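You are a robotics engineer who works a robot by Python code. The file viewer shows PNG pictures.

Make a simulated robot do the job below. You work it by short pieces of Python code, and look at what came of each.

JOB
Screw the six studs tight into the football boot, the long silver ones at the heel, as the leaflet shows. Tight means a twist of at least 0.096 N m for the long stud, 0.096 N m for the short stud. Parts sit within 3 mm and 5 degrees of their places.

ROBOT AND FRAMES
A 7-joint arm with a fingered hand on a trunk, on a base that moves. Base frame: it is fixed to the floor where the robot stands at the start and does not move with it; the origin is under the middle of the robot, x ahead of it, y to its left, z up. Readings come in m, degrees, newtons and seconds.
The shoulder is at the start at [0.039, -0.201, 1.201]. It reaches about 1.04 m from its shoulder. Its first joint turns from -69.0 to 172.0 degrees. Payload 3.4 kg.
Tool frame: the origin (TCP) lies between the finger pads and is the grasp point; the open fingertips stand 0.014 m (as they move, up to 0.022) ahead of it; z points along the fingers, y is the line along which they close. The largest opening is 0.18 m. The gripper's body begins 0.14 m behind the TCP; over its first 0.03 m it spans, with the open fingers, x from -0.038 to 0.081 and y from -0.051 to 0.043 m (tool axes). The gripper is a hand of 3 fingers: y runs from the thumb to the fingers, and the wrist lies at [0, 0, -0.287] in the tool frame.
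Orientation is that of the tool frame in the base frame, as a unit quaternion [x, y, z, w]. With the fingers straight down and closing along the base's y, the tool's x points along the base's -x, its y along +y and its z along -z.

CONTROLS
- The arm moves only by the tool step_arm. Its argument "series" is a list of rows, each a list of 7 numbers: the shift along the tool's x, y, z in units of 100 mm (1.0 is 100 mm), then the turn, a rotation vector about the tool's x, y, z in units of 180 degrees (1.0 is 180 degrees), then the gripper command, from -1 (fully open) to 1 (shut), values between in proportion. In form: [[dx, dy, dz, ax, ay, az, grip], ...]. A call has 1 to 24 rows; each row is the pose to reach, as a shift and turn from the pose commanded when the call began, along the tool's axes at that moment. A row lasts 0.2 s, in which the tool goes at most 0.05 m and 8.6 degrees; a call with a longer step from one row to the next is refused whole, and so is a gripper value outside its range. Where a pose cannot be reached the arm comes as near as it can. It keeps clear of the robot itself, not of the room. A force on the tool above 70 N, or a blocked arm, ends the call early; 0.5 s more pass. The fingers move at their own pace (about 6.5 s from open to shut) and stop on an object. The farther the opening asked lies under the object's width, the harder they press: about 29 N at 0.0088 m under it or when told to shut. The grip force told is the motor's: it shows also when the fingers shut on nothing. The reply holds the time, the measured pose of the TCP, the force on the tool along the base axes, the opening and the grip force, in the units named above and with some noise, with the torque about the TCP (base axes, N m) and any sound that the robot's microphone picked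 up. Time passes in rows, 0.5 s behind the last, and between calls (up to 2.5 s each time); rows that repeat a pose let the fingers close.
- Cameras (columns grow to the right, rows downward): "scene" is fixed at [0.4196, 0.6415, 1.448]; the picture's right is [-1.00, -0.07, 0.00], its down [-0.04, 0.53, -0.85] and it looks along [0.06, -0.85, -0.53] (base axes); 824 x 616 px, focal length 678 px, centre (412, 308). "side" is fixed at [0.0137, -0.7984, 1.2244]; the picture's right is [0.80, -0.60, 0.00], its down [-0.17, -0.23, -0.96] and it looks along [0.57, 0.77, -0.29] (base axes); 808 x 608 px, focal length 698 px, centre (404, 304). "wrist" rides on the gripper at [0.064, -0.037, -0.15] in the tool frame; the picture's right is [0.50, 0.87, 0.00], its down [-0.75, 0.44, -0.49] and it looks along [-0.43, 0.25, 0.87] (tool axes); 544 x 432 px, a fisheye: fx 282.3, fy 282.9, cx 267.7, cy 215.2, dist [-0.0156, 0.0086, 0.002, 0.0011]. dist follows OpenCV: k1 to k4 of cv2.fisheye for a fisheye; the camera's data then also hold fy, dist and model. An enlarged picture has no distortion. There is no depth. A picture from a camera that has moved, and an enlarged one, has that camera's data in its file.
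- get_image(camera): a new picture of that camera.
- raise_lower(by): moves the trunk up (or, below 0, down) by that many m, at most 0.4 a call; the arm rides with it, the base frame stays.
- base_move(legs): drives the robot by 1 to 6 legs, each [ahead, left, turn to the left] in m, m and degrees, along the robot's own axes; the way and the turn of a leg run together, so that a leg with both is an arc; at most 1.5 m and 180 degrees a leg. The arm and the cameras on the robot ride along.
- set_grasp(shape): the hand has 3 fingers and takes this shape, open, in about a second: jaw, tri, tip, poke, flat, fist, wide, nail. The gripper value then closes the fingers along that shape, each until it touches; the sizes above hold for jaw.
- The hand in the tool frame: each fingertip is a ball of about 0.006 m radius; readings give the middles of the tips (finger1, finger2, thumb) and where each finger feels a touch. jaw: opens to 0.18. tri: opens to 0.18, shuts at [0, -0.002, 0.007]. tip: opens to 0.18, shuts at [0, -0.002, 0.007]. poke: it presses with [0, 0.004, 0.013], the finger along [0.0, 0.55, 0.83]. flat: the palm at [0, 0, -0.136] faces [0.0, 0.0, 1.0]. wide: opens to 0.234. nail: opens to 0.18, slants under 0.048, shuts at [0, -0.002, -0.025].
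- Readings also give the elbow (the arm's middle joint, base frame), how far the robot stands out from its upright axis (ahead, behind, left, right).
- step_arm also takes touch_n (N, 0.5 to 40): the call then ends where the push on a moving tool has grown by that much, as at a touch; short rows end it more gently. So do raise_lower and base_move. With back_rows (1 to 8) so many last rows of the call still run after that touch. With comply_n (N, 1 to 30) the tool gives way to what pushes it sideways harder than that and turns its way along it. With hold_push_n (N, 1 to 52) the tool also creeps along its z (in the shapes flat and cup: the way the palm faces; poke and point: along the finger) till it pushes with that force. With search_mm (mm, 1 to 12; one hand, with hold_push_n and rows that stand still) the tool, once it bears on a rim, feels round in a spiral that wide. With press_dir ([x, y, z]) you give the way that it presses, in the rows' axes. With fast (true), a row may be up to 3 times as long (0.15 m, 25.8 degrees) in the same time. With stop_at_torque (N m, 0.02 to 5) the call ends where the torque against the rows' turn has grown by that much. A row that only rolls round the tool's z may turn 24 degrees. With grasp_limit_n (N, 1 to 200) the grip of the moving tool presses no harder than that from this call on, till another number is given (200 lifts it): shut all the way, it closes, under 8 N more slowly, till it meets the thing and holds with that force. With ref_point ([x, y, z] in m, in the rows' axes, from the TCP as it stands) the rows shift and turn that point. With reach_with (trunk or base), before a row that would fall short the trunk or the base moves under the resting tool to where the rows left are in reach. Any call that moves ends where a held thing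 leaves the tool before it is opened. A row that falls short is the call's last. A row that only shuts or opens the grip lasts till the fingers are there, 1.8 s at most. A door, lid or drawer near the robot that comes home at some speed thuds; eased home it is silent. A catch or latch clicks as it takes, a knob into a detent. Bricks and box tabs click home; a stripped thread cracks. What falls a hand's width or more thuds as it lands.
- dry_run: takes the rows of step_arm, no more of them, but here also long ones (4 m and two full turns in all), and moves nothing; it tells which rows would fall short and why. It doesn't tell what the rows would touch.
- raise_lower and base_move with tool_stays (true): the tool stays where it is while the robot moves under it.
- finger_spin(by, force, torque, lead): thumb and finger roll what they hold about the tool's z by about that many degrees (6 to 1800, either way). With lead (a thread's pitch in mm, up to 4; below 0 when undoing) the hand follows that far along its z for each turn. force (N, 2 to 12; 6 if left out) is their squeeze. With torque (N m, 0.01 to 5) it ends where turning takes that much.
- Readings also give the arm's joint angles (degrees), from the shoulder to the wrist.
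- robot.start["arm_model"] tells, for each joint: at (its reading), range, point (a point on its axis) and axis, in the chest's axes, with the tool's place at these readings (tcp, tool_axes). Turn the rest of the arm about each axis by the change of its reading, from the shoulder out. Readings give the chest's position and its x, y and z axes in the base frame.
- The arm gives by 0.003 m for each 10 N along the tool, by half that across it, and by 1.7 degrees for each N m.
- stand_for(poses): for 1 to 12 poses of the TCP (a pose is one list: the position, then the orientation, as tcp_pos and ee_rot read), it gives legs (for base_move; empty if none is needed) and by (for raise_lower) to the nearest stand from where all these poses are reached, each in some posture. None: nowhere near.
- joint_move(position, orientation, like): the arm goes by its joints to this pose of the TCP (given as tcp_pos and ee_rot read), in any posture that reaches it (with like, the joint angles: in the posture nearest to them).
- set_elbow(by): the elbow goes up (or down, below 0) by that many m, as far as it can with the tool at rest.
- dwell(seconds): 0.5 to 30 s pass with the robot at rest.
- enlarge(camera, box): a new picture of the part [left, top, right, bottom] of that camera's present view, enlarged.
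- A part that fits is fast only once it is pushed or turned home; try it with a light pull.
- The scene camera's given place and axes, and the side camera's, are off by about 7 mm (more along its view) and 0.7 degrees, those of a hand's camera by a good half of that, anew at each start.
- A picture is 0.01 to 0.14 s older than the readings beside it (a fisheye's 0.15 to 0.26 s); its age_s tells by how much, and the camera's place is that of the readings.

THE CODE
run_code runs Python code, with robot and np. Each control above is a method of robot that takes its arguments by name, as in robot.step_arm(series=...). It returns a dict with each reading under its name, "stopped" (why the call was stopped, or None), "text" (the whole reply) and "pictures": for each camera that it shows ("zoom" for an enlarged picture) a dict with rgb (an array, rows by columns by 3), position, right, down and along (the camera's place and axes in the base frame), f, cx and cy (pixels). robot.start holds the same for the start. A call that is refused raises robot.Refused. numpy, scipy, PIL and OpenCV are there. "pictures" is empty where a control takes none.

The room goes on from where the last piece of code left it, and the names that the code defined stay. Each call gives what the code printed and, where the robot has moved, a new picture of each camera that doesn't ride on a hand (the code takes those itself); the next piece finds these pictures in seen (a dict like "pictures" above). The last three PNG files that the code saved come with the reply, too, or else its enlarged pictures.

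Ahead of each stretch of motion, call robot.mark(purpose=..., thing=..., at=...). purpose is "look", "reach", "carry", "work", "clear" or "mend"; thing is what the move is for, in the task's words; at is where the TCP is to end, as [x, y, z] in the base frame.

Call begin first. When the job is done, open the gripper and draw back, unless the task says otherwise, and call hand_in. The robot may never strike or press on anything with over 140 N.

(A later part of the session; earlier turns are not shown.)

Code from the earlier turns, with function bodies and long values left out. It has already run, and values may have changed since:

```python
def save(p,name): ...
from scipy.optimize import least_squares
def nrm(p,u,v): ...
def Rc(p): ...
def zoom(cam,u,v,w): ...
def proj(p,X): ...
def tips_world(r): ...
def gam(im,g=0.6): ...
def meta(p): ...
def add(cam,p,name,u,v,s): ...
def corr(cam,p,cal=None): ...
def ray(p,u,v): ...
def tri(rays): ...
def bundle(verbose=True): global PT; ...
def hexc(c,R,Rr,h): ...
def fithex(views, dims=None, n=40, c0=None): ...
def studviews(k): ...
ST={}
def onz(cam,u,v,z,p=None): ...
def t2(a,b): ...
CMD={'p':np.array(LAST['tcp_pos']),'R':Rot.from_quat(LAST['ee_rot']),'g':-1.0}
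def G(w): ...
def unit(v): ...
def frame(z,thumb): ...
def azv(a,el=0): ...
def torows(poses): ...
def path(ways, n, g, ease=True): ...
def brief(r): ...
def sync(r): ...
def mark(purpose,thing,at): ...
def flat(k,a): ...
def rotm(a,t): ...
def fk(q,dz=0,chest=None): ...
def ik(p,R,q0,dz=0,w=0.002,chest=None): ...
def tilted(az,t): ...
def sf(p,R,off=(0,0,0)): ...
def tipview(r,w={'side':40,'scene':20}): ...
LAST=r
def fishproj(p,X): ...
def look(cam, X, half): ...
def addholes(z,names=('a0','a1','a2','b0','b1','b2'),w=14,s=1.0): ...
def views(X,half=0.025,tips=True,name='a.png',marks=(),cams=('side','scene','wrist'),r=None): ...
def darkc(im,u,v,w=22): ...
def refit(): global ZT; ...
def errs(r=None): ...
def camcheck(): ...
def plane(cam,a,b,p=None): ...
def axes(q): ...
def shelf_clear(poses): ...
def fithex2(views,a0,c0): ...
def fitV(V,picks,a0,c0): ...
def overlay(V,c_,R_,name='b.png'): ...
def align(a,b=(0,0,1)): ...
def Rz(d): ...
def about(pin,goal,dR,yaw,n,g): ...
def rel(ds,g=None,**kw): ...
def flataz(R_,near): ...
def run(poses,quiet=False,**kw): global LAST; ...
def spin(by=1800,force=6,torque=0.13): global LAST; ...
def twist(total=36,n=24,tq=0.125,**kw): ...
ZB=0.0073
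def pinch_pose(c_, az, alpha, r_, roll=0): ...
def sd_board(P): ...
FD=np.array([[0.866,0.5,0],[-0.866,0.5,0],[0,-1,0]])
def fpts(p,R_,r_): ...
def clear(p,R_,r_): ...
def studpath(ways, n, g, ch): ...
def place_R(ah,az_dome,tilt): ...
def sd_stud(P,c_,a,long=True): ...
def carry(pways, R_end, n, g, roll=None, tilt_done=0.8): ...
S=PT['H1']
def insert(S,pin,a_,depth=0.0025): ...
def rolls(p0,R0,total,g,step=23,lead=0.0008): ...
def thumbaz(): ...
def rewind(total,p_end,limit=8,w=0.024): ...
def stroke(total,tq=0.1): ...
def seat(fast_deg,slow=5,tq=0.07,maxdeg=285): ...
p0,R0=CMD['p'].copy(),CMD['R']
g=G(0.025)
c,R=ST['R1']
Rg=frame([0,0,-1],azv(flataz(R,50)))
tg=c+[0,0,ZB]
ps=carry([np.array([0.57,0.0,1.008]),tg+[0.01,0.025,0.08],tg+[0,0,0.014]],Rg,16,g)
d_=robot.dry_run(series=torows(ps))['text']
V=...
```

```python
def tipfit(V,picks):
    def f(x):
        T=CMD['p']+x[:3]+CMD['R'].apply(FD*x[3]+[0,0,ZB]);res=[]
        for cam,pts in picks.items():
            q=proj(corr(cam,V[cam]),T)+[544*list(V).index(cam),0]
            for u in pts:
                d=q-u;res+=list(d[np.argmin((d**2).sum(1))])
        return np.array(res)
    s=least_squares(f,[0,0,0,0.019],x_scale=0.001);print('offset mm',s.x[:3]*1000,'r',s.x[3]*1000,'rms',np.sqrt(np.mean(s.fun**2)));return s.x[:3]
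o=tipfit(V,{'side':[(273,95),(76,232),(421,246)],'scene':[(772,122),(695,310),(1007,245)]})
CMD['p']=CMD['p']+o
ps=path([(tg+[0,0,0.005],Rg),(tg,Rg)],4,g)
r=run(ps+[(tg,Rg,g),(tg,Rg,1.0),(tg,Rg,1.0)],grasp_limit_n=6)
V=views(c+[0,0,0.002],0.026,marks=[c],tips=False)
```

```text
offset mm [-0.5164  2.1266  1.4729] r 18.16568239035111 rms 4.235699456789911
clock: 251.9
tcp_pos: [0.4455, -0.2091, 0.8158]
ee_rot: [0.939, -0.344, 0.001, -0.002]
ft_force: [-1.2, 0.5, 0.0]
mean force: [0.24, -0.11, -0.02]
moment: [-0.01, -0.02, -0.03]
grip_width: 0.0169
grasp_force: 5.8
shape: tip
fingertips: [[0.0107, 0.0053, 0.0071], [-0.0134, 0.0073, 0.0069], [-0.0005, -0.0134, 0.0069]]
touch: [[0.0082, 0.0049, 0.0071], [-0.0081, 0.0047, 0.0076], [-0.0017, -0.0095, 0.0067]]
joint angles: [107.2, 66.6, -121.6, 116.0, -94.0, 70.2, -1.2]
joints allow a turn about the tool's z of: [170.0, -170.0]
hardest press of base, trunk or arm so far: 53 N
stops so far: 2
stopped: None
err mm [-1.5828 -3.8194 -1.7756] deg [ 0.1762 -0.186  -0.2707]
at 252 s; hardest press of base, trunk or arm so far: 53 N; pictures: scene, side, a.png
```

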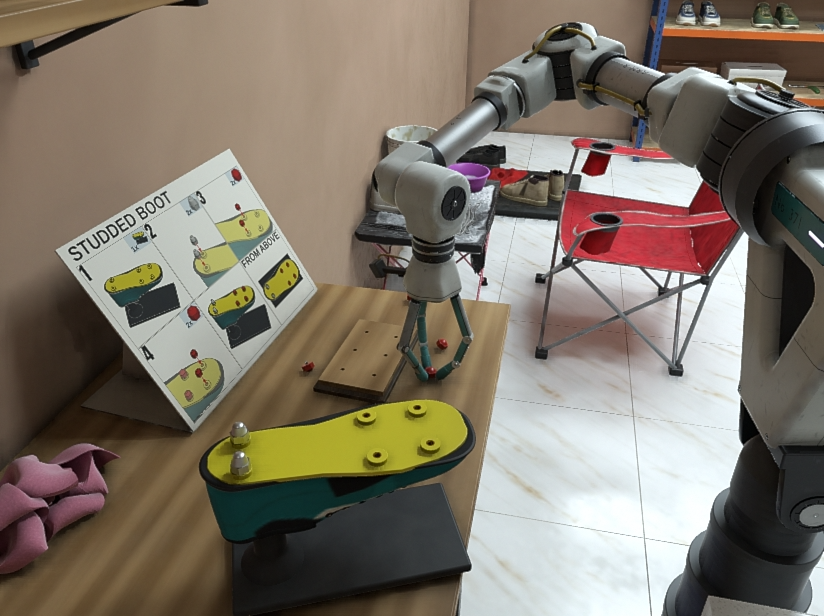

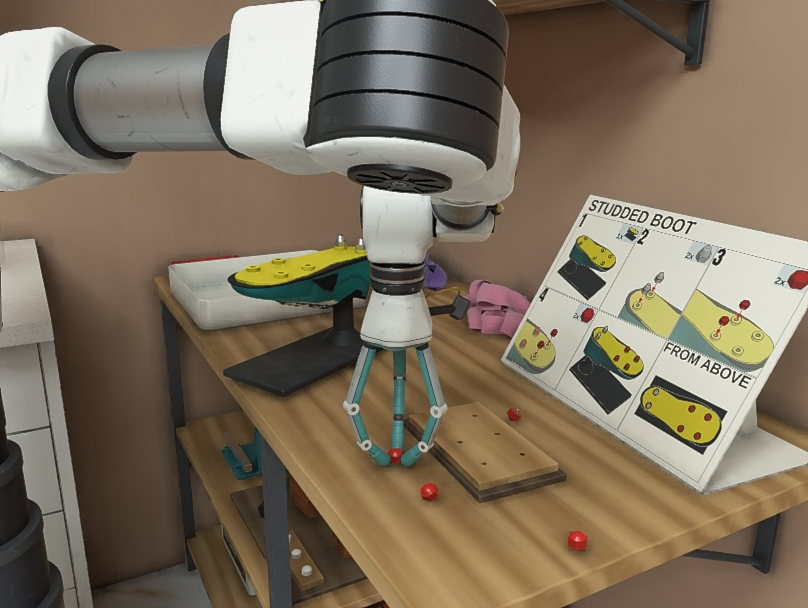

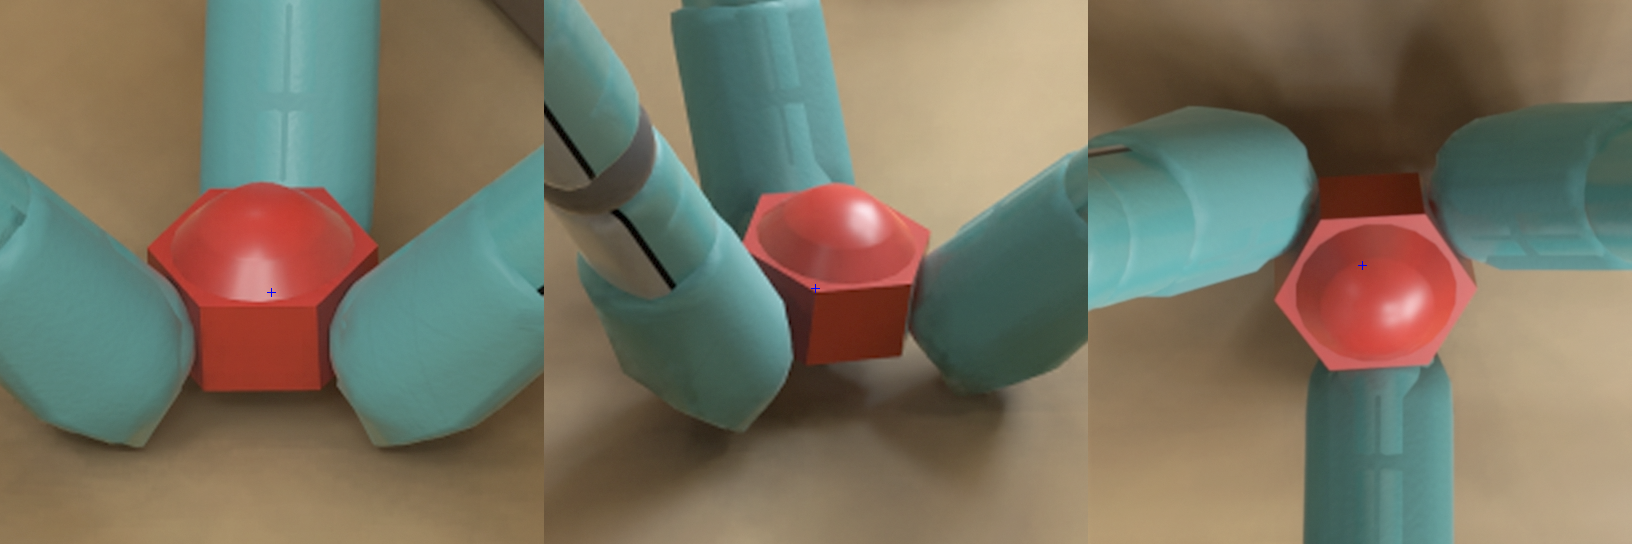

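```python
cs,Rs,a_=fitV(V,{'side':([(208,189),(324,188),(378,245),(320,305),(200,306),(147,247)],[(204,391),(321,390)]),'scene':([(761,194),(741,245),(814,293),(910,285),(930,232)],[(807,365),(902,356)])},[0,0,1],c)
def inhand(cs,a_): return CMD['R'].inv().apply(cs-CMD['p']),CMD['R'].inv().apply(a_)
ch,ah=inhand(cs,a_);print(ch,ah)
def to_socket(S,ah,chz,thumb=180,n=20,roll=None,chxy=(0,0)):
    Rv=frame([0,0,-1],azv(thumb));Rv=align(Rv.apply(ah))*Rv
    tg=S+[0,0,0.00925+0.005]-Rv.apply([chxy[0],chxy[1],chz])
    p0=CMD['p'];mid=np.array([tg[0]*0.7+p0[0]*0.3,-0.03,0.995])
    ps=carry([p0+[0,0.006,0.04],mid,tg+[0,-0.035,0.012],tg],Rv,n,CMD['g'],roll=roll)
    print(shelf_clear(ps).min());d_=robot.dry_run(series=torows(ps))['text'];print(d_)
    assert d_.startswith('every') and shelf_clear(ps).min()>8
    mark('carry','short red stud',tg-[0,0,0.007])
    return run(ps)
CMD['p']=CMD['p']+[0.0008,-0.001,0]
S=PT['M2']
r=to_socket(S,ah,ch[2],thumb=172,roll=-122)
V=views(S+[0,0,0.011],0.024,marks=[S],tips=False)
```

```text
centre [ 0.4457 -0.2061  0.8114] axis [-0.0953 -0.0565  0.9938] tilt 6.4 az -149.3 rms 1.54
in tool [-1.7816 -2.4273  4.3967] [-0.0357  0.1003 -0.9943]
[-0.0005  0.0015  0.0062] [-0.0367  0.1045 -0.9938]
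roll -121.96964103040688 max step 6.446765645507693 0.03859866147846353
119.0
every row is in reach
fingertips at the last pose, as now bent (base frame): [[0.493, 0.16, 0.986], [0.49, 0.136, 0.987], [0.471, 0.152, 0.984]]
clock: 256.6
tcp_pos: [0.4841, 0.1505, 0.9926]
ee_rot: [0.754, 0.655, 0.022, 0.052]
ft_force: [0.6, -0.7, -0.2]
moment: [-0.02, -0.02, 0.0]
grip_width: 0.0167
grasp_force: 5.7
shape: tip
fingertips: [[0.0111, 0.0074, 0.0074], [-0.0134, 0.0073, 0.0069], [-0.0005, -0.0134, 0.0069]]
touch: [[0.008, 0.0039, 0.0068], [-0.0082, 0.0053, 0.0074], [-0.0009, -0.0105, 0.0071]]
joint angles: [113.8, 12.2, -100.9, 96.6, -77.3, 83.7, -90.0]
joints allow a turn about the tool's z of: [290.0, -80.0]
hardest press of base, trunk or arm so far: 53 N
stops so far: 2
stopped: None
err mm [-0.8749 -1.9547 -2.4989] deg [ 0.079  -0.1649 -0.0302]
at 257 s; hardest press of base, trunk or arm so far: 53 N; pictures: scene, side, a.png
```

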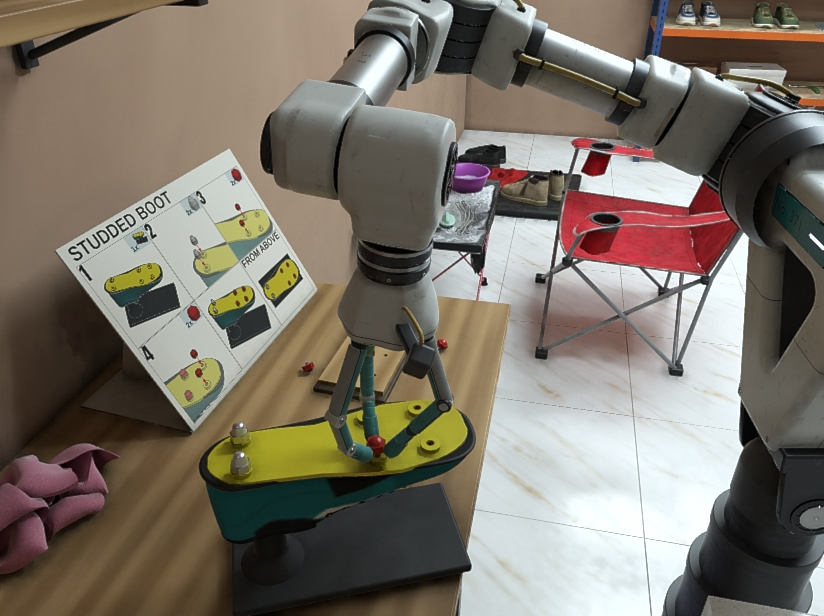

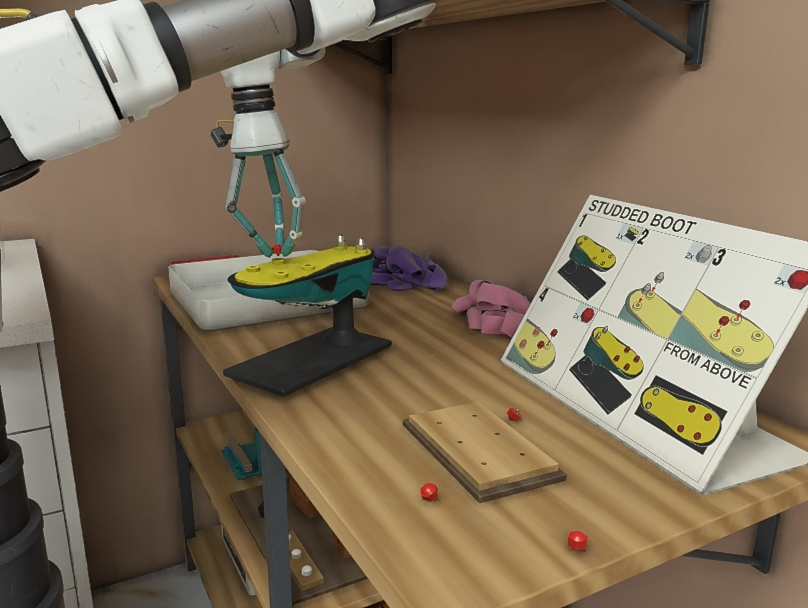

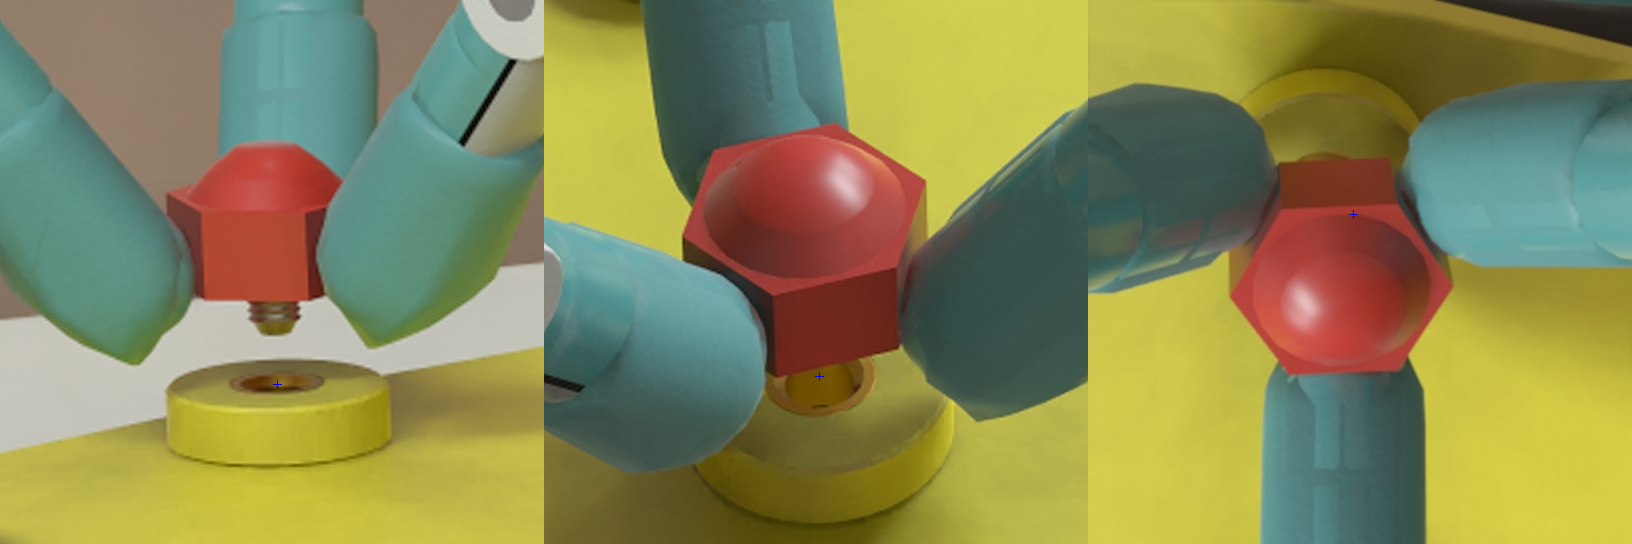

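```python
cs,Rs,a_=fitV(V,{'side':([(167,194),(203,211),(305,213)],[(204,299),(306,301)]),'scene':([(713,150),(835,123),(926,181),(896,268),(773,294),(682,237)],[(775,377),(899,349)])},[0,0,1],S+[0,0,0.014])
pin=cs-a_*0.00925;print('pin - socket',(pin-S)*1000);print(inhand(cs,a_))
if np.linalg.norm((pin-S)[:2])<0.002 and a_[2]>0.999:
    mark('work','short red stud',CMD['p']+S-pin-[0,0,0.0025])
    r=insert(S,pin,a_)
    V=views(S+[0,0,0.009],0.024,marks=[S],tips=False)
```

```text
centre [0.4862 0.153  0.9888] axis [0.0082 0.0039 1.    ] tilt 0.5 az 25.5 rms 0.90
in tool [2.9443 1.2734 3.8303] [-0.0299  0.1147 -0.9929]
pin - socket [0.5011 0.8708 4.8537]
(array([0.001 , 0.0004, 0.0063]), array([-0.0316,  0.1121, -0.9932]))
clock: 258.3
tcp_pos: [0.4832, 0.1498, 0.9853]
ee_rot: [0.754, 0.654, 0.025, 0.052]
ft_force: [-1.8, 0.5, -0.2]
mean force: [-1.85, 1.22, -0.2]
moment: [0.04, 0.0, -0.02]
grip_width: 0.0168
grasp_force: 6.2
shape: tip
fingertips: [[0.0115, 0.0063, 0.0067], [-0.0134, 0.0073, 0.0069], [-0.0005, -0.0134, 0.0069]]
touch: [[0.0077, 0.0041, 0.0065], [-0.0093, 0.0054, 0.0061], [-0.0006, -0.0097, 0.0066]]
joint angles: [113.4, 12.5, -101.2, 97.4, -78.2, 83.0, -89.5]
joints allow a turn about the tool's z of: [290.0, -80.0]
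hardest press of base, trunk or arm so far: 53 N
stops so far: 2
stopped: None
err mm [-1.1459 -1.7229 -2.4333] deg [ 0.0817  0.0425 -0.0984]
at 258 s; hardest press of base, trunk or arm so far: 53 N; pictures: scene, side, a.png
```

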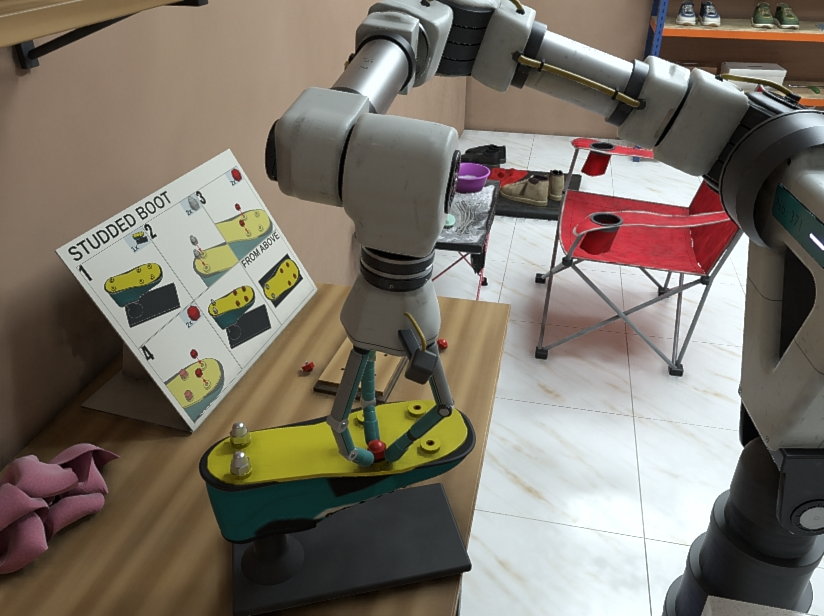

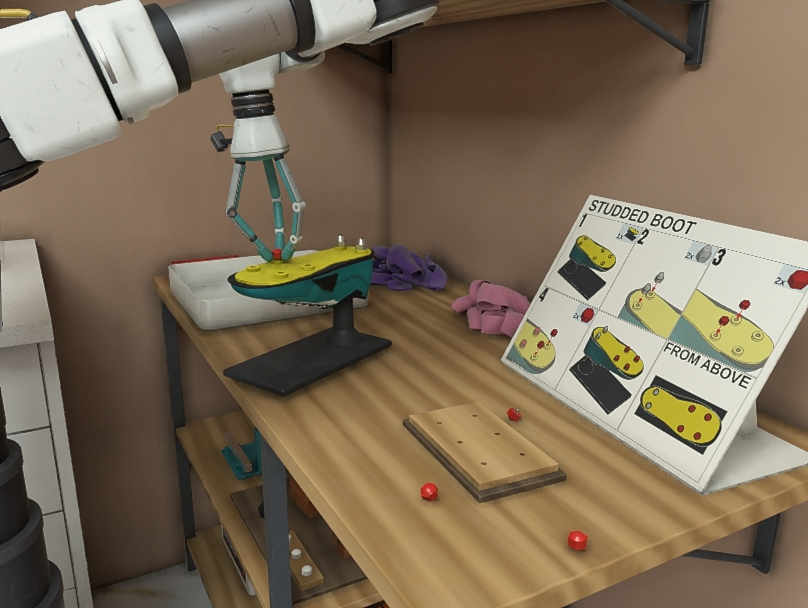

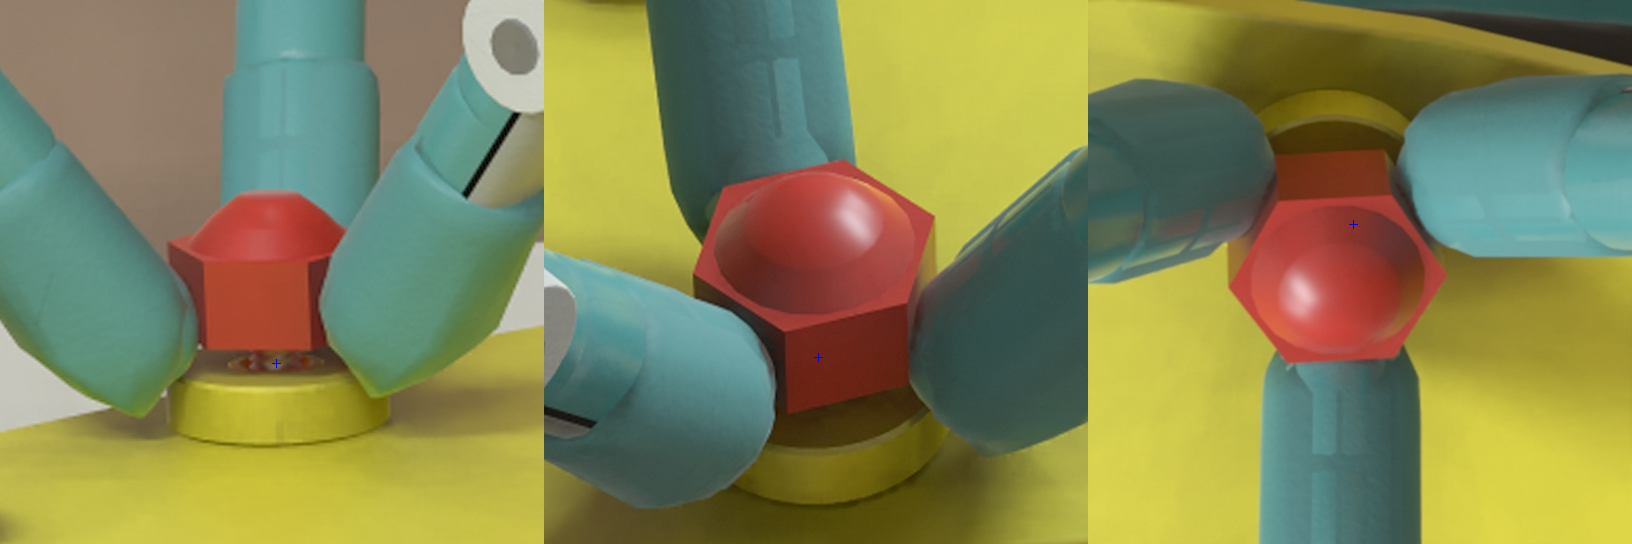

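```python
cs,Rs,a_=fitV(V,{'side':([(168,243),(204,262),(307,264)],[(206,348),(309,350)]),'scene':([(722,186),(842,159),(935,216),(906,304),(785,330),(693,273)],[(788,414),(909,385)])},[0,0,1],S+[0,0,0.007])
print((cs-S)*1000,flataz(Rs,180))
def first_turn(S,total,dxy=(0,0),n1=10):
    ta=thumbaz();p1=np.r_[S[:2]+dxy,CMD['p'][2]]
    R1_=frame([0,0,-1],azv(ta-7.8*n1))
    ps=path([(p1,R1_)],n1,CMD['g'],ease=False)+rolls(p1,R1_,total-7.8*n1,CMD['g'])
    r=run(ps,hold_push_n=1.5,stop_at_torque=0.1);return r
r=first_turn(S,248,dxy=(-0.0006,0.0002))
if not r['stopped']:
    pe=np.r_[CMD['p'][:2],cs[2]-0.00055+ZB+0.0003]
    r=rewind(308,pe)
V=views(S+[0,0,0.008],0.026,marks=[S],r=dict(LAST,tcp_pos=CMD['p']))
```

```text
centre [0.4856 0.1522 0.9823] axis [ 0.0036 -0.0018  1.    ] tilt 0.2 az -27.2 rms 1.00
in tool [2.7617 1.6919 3.1405] [-0.0316  0.1149 -0.9929]
[0.0107 0.0124 7.5603] 172.8461207843026
clock: 262.9
tcp_pos: [0.4834, 0.1495, 0.9848]
ee_rot: [-0.119, 0.993, -0.002, 0.0]
ft_force: [-4.3, -2.1, 0.5]
moment: [-0.02, 0.04, 0.03]
grip_width: 0.0161
grasp_force: 5.8
shape: tip
fingertips: [[0.0119, 0.0059, 0.0067], [-0.0122, 0.0072, 0.0069], [0.0002, -0.0144, 0.0065]]
touch: [[0.0083, 0.0036, 0.0076], [-0.008, 0.0033, 0.0068], [-0.0002, -0.01, 0.0068]]
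joint angles: [128.0, 9.1, -122.0, 95.3, -55.4, 66.0, 145.0]
joints allow a turn about the tool's z of: [50.0, -320.0]
hardest press of base, trunk or arm so far: 53 N
stops so far: 2
stopped: None
err mm [-1.5812 -2.8412 -2.5555] deg [-0.2274 -0.0281 -0.4121]
err mm [-0.6812 -2.8412 -1.8348] deg [-0.1456 -0.0711 -0.2539]
268.9 grip 8.1 [[0.0081, 0.0049, 0.0064], [-0.0076, 0.0039, 0.0066], [0.0004, -0.0108, 0.0069]] [-2.1, -1.9, 0.5] [104.4, 14.8, -92.2, 93.6, -79.8, 90.1, -153.2] [0.442, -0.2025, 1.2708] None
at 269 s; hardest press of base, trunk or arm so far: 53 N; pictures: scene, side, a.png
```

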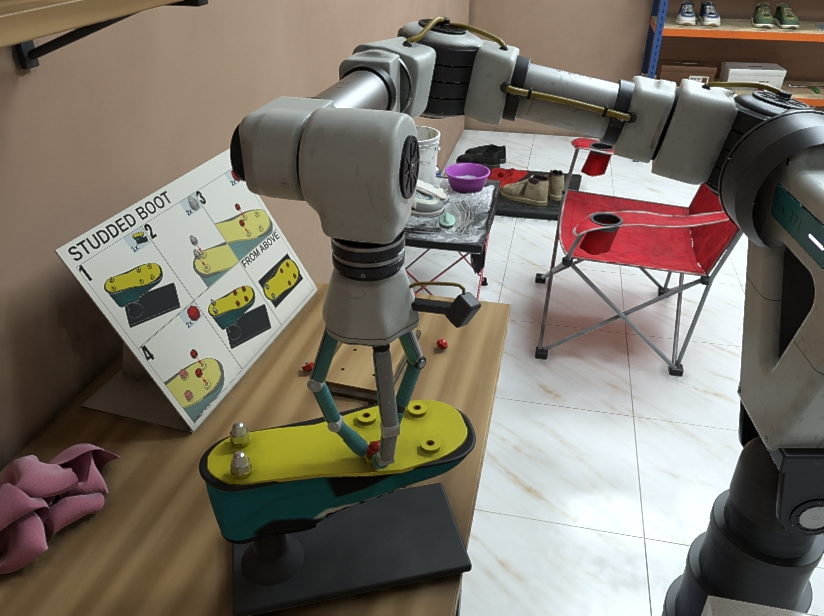

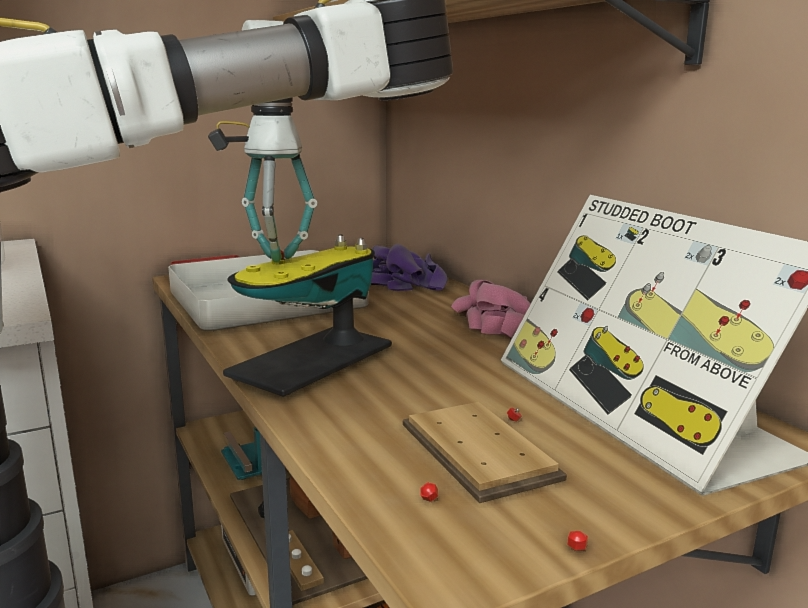

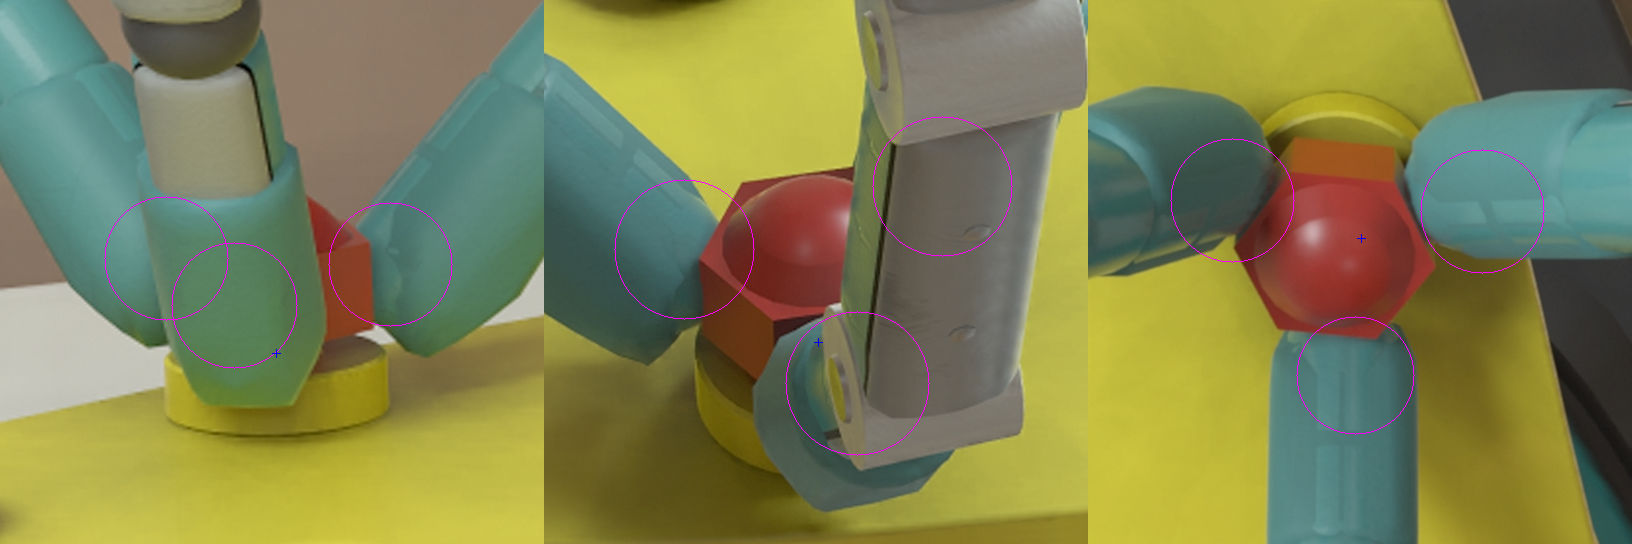

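```python
for i in range(3):
    r=stroke(304)
    if r['stopped']: break
    r=rewind(304,CMD['p']+([-0.0005,-0.0005,0.00045] if i==0 else [0,0,0.00045]),limit=8 if i<2 else 13)
    if r['stopped']: break
V=views(S+[0,0,0.008],0.026,marks=[S],r=dict(LAST,tcp_pos=CMD['p']))
```

```text
err mm [-1.3812 -2.3412 -3.7592] deg [-0.1311  0.0951 -0.1342]
272.6 stroke 7.7 [-1.2, 0.5, -0.6] [-0.01, 0.02, 0.04] [126.8, 9.7, -120.4, 95.2, -56.9, 67.1, 141.6] [0.4014, -0.1704, 1.3968] None []
err mm [-1.6812 -2.6412 -1.2092] deg [ 0.1423 -0.2912 -0.2539]
278.3 grip 5.0 [[0.0086, 0.0043, 0.0072], [-0.0082, 0.0039, 0.0064], [0.0002, -0.0112, 0.0071]] [-1.4, -1.3, 0.1] [104.7, 14.9, -92.1, 93.9, -79.9, 90.0, -153.1] [0.4451, -0.2033, 1.2706] None
err mm [-0.6812 -1.6412 -2.6336] deg [ 0.1131  0.018  -0.021 ]
282.0 stroke 5.4 [-0.7, 0.2, -0.3] [-0.03, 0.01, 0.07] [126.3, 10.2, -119.6, 95.4, -57.8, 67.6, 142.0] [0.4, -0.1749, 1.3955] None []
err mm [ 0.4188 -2.4412 -3.0836] deg [ 0.2912  0.1423 -0.2539]
287.4 grip 7.6 [[0.0087, 0.0051, 0.0065], [-0.0077, 0.0037, 0.0072], [-0.0001, -0.0117, 0.0069]] [-0.6, -1.0, -0.4] [103.8, 15.0, -91.8, 93.7, -80.3, 90.2, -153.2] [0.4434, -0.2019, 1.2675] None
err mm [-0.5812 -1.5412 -1.9081] deg [ 0.054  -0.3394 -0.021 ]
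291.0 stroke 7.8 [-1.1, -1.0, -0.5] [-0.03, 0.01, 0.04] [125.6, 10.5, -118.8, 95.5, -58.9, 68.1, 142.6] [0.4034, -0.1774, 1.3913] None []
err mm [-1.0812 -2.9412 -3.0581] deg [-0.1828 -0.1795 -0.2539]
296.9 grip 13.5 [[0.008, 0.0055, 0.0069], [-0.0088, 0.0047, 0.0074], [0.0001, -0.0098, 0.0072]] [0.2, -2.6, 0.8] [104.4, 14.7, -92.3, 93.7, -80.0, 90.1, -153.0] [0.4424, -0.2015, 1.2703] None
at 297 s; hardest press of base, trunk or arm so far: 53 N; pictures: scene, side, a.png
```

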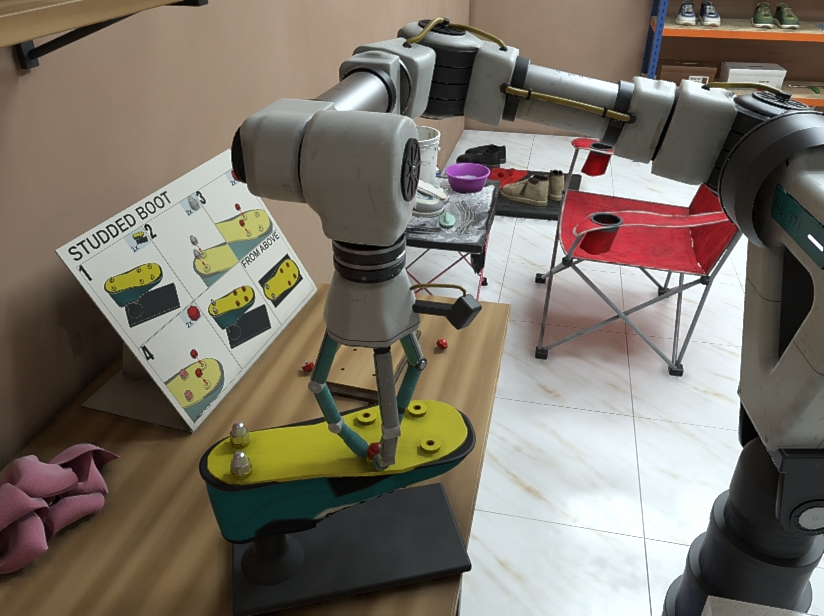

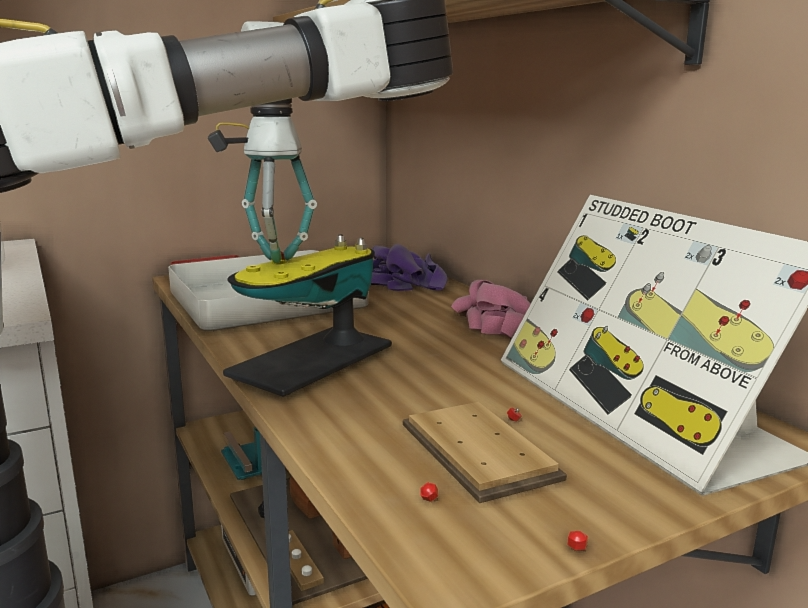

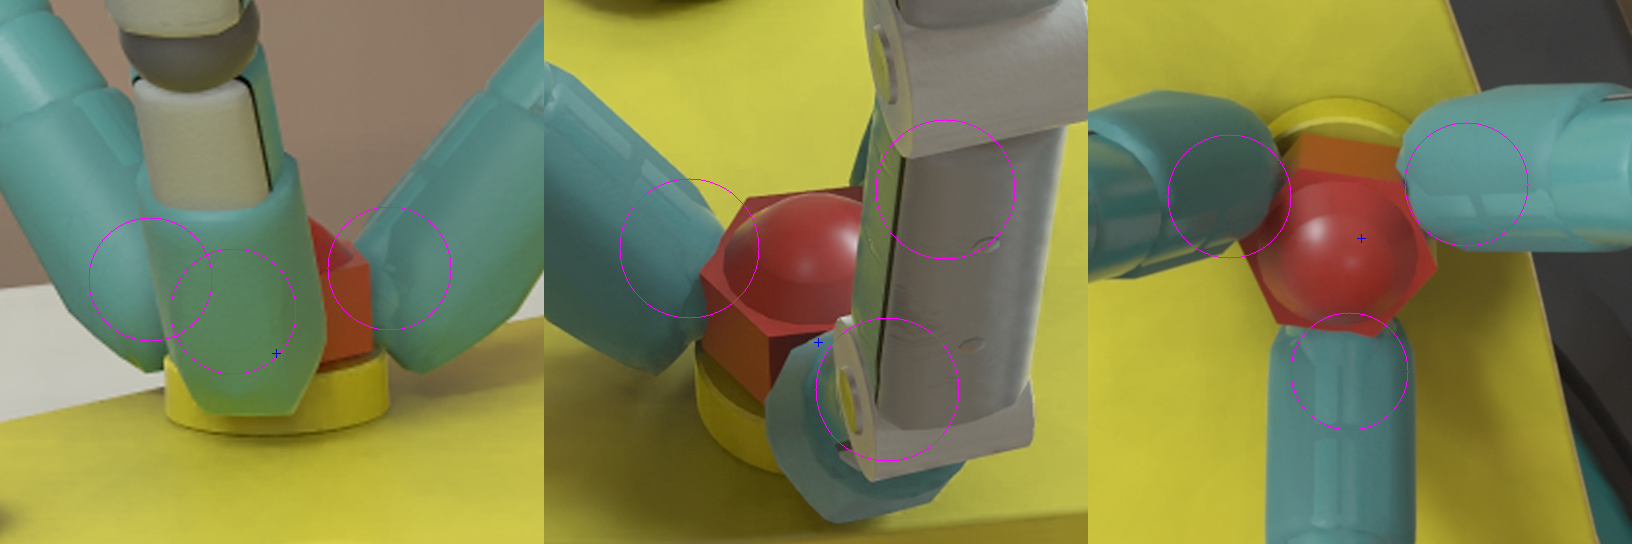

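```python
r=seat(196,slow=4.5,tq=0.11)
V=views(S+[0,0,0.008],0.026,marks=[S],tips=False)
```

```text
clock: 302.2
tcp_pos: [0.4832, 0.1494, 0.9853]
ee_rot: [-0.491, 0.871, -0.001, -0.002]
ft_force: [-1.9, -2.5, 1.2]
moment: [0.0, 0.04, 0.0]
grip_width: 0.0159
grasp_force: 13.1
shape: tip
fingertips: [[0.013, 0.0073, 0.006], [-0.011, 0.0075, 0.0072], [0.0008, -0.0133, 0.0064]]
touch: [[0.0094, 0.0046, 0.0074], [-0.0072, 0.0051, 0.0064], [0.0006, -0.0105, 0.0075]]
joint angles: [121.3, 11.7, -113.5, 94.5, -63.3, 72.8, 104.1]
joints allow a turn about the tool's z of: [90.0, -280.0]
hardest press of base, trunk or arm so far: 53 N
stops so far: 2
stopped: None
err mm [-1.2812 -2.4412 -3.3581] deg [-0.2121  0.1438  0.2422]
turned 263.5
at 302 s; hardest press of base, trunk or arm so far: 53 N; pictures: scene, side, a.png
```

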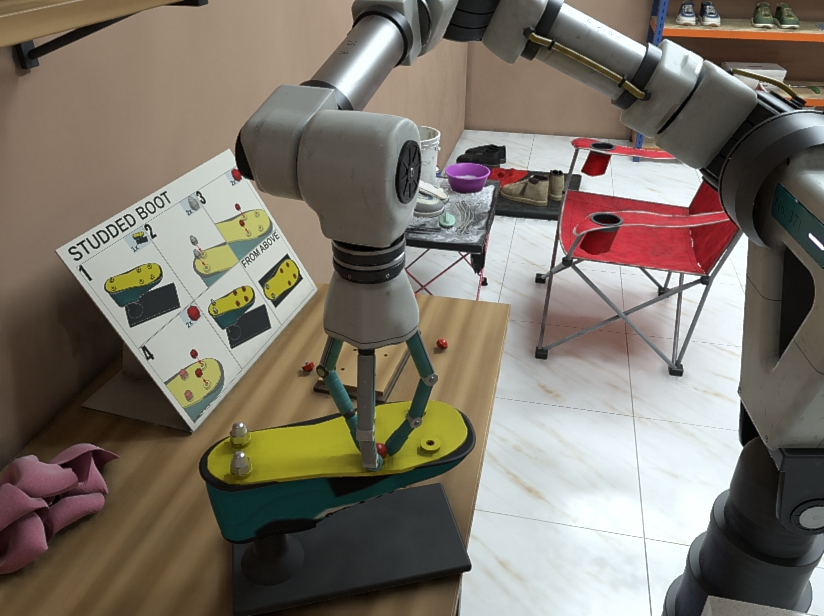

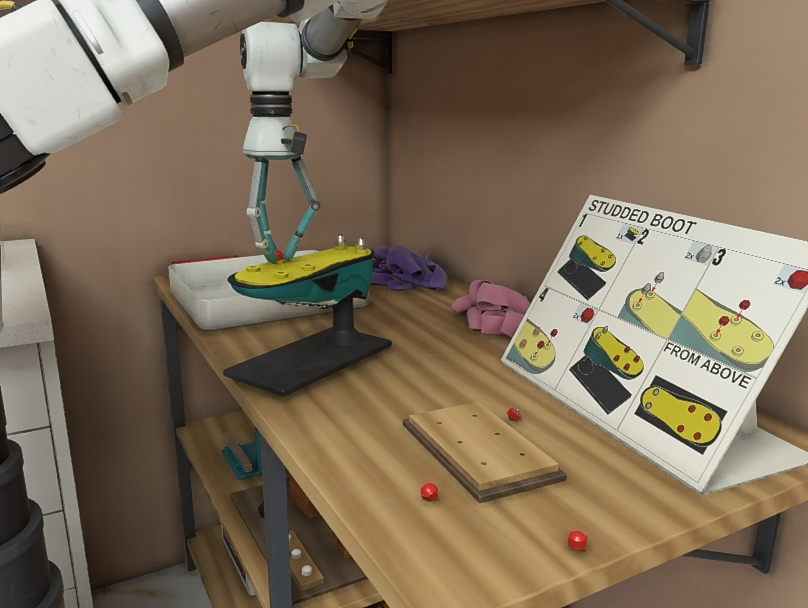

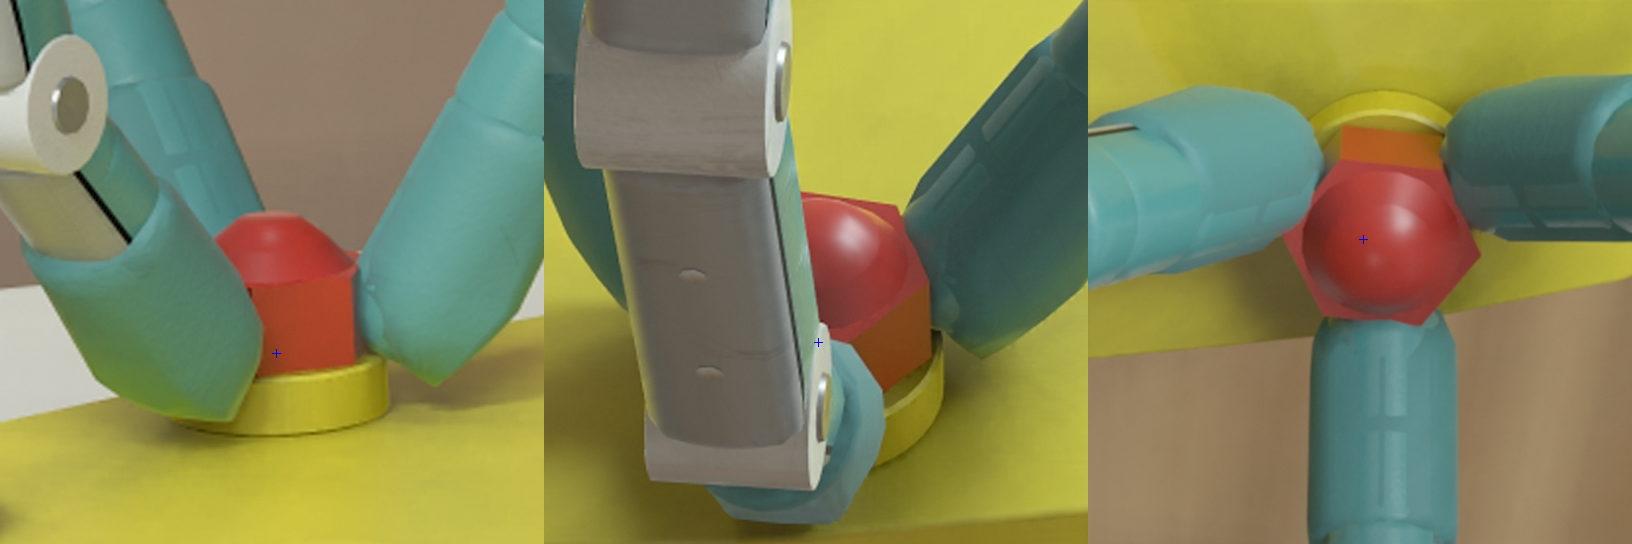

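```python
r=twist(total=72,n=24,tq=0.125)
V=views(S+[0,0,0.008],0.026,marks=[S],tips=False)
```

```text
clock: 306.0
tcp_pos: [0.4838, 0.1492, 0.9849]
ee_rot: [-0.244, 0.97, 0.001, -0.001]
ft_force: [-2.3, -0.8, -0.1]
moment: [0.01, -0.02, 0.17]
grip_width: 0.0159
grasp_force: 13.2
shape: tip
fingertips: [[0.0116, 0.006, 0.0075], [-0.0094, 0.0069, 0.0072], [-0.0003, -0.0141, 0.0075]]
touch: [[0.0088, 0.004, 0.0079], [-0.0068, 0.0048, 0.007], [0.0002, -0.01, 0.0068]]
joint angles: [124.3, 10.9, -117.2, 95.2, -60.1, 69.5, 133.2]
joints allow a turn about the tool's z of: [60.0, -310.0]
hardest press of base, trunk or arm so far: 53 N
stops so far: 2
stopped in row 11: the torque grew by the amount asked; the commanded pose is now the measured one
stopped: stopped in row 11: the torque grew by the amount asked; the commanded pose is now the measured one
err mm [-0.6812 -2.6412 -3.7581] deg [ 0.13    0.1026 41.6598]
SYNCED stopped in row 11: the torque grew by the amount asked; the commanded pose is now the measured one
turned [-0.2138 -0.2092 30.582 ]
at 306 s; hardest press of base, trunk or arm so far: 53 N; pictures: scene, side, a.png
```

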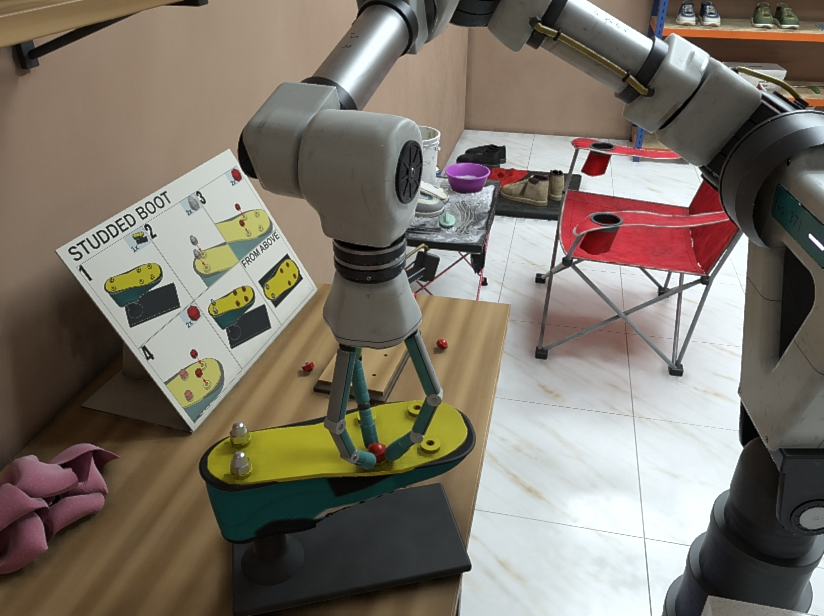

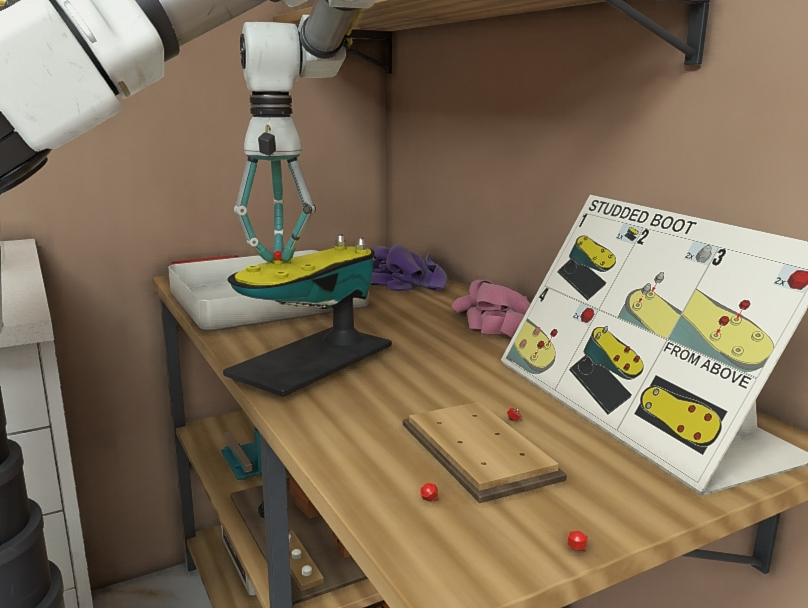

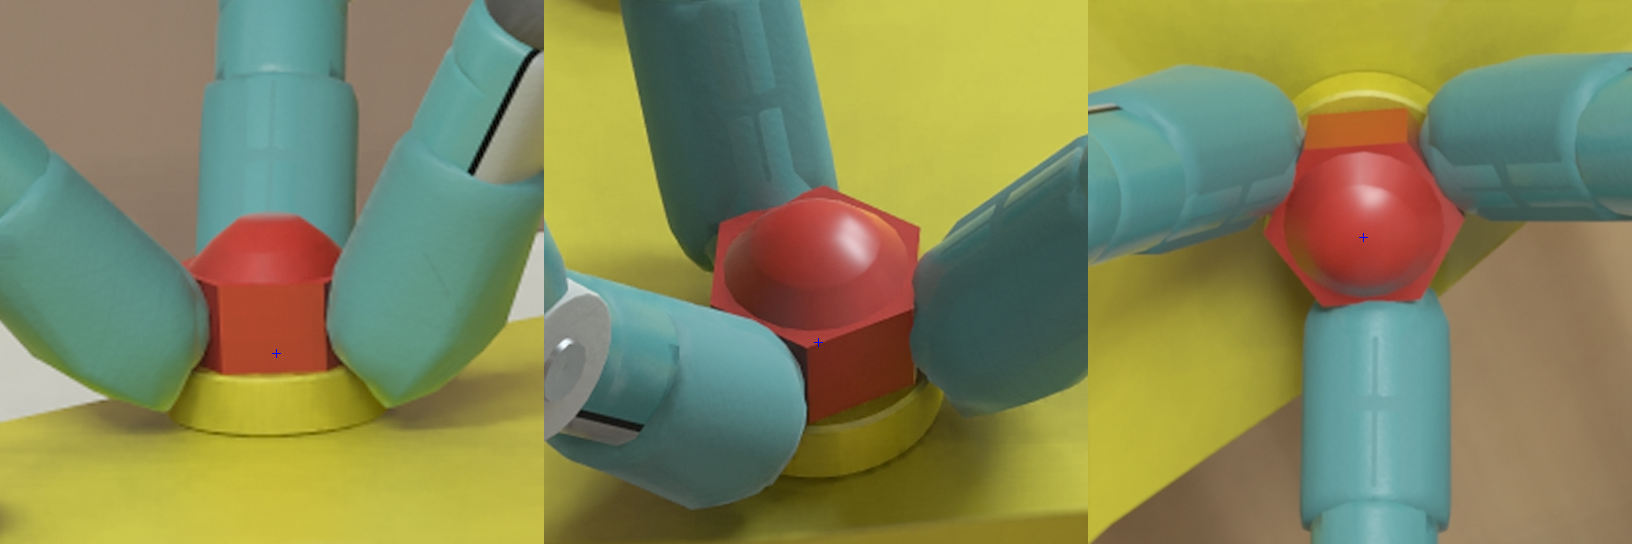

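```python
def leave(g,thing='short red stud'):
    mark('clear',thing,CMD['p']+[0,0,0.024])
    return rel([[0,0,0],[0,0,0.011],[0,0,0.024]],g=g,quiet=True)
g=G(0.028);r=leave(g)
CMD['p']=CMD['p']+[0,-0.0008,0]
c,R=ST['R3'];Rg=frame([0,0,-1],azv(flataz(R,58)));tg=c+[0,0,ZB+0.0005]
ps=carry([np.array([0.485,-0.01,1.010]),tg+[0,0.02,0.06],tg+[0,0,0.022],tg+[0,0,0.004]],Rg,21,g)
print(shelf_clear(ps).min());d_=robot.dry_run(series=torows(ps))['text'];print(d_)
if d_.startswith('every') and shelf_clear(ps).min()>8:
    mark('reach','short red stud',tg)
    r=run(ps)
    V=views(c+[0,0,0.003],0.028,marks=[c],r=dict(LAST,tcp_pos=CMD['p']))
```

```text
err mm [-0.5812 -3.4412 -4.4581] deg [-0.0834 -0.1389 -0.2223]
roll -120.11929972059956 max step 6.005982345972518 0.05657764033067119
58.0
every row is in reach
fingertips at the last pose, as now bent (base frame): [[0.499, -0.46, 0.812], [0.469, -0.443, 0.813], [0.5, -0.425, 0.813]]
Traceback (most recent call last):
  File "code67", line 12, in <module>
    r=run(ps)
  File "code34", line 8, in run
    r=robot.step_arm(series=torows(poses),**kw);LAST=r
Refused: row 10 steps farther than a row can; nothing moved
at 308 s; hardest press of base, trunk or arm so far: 53 N; pictures: scene, side
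```

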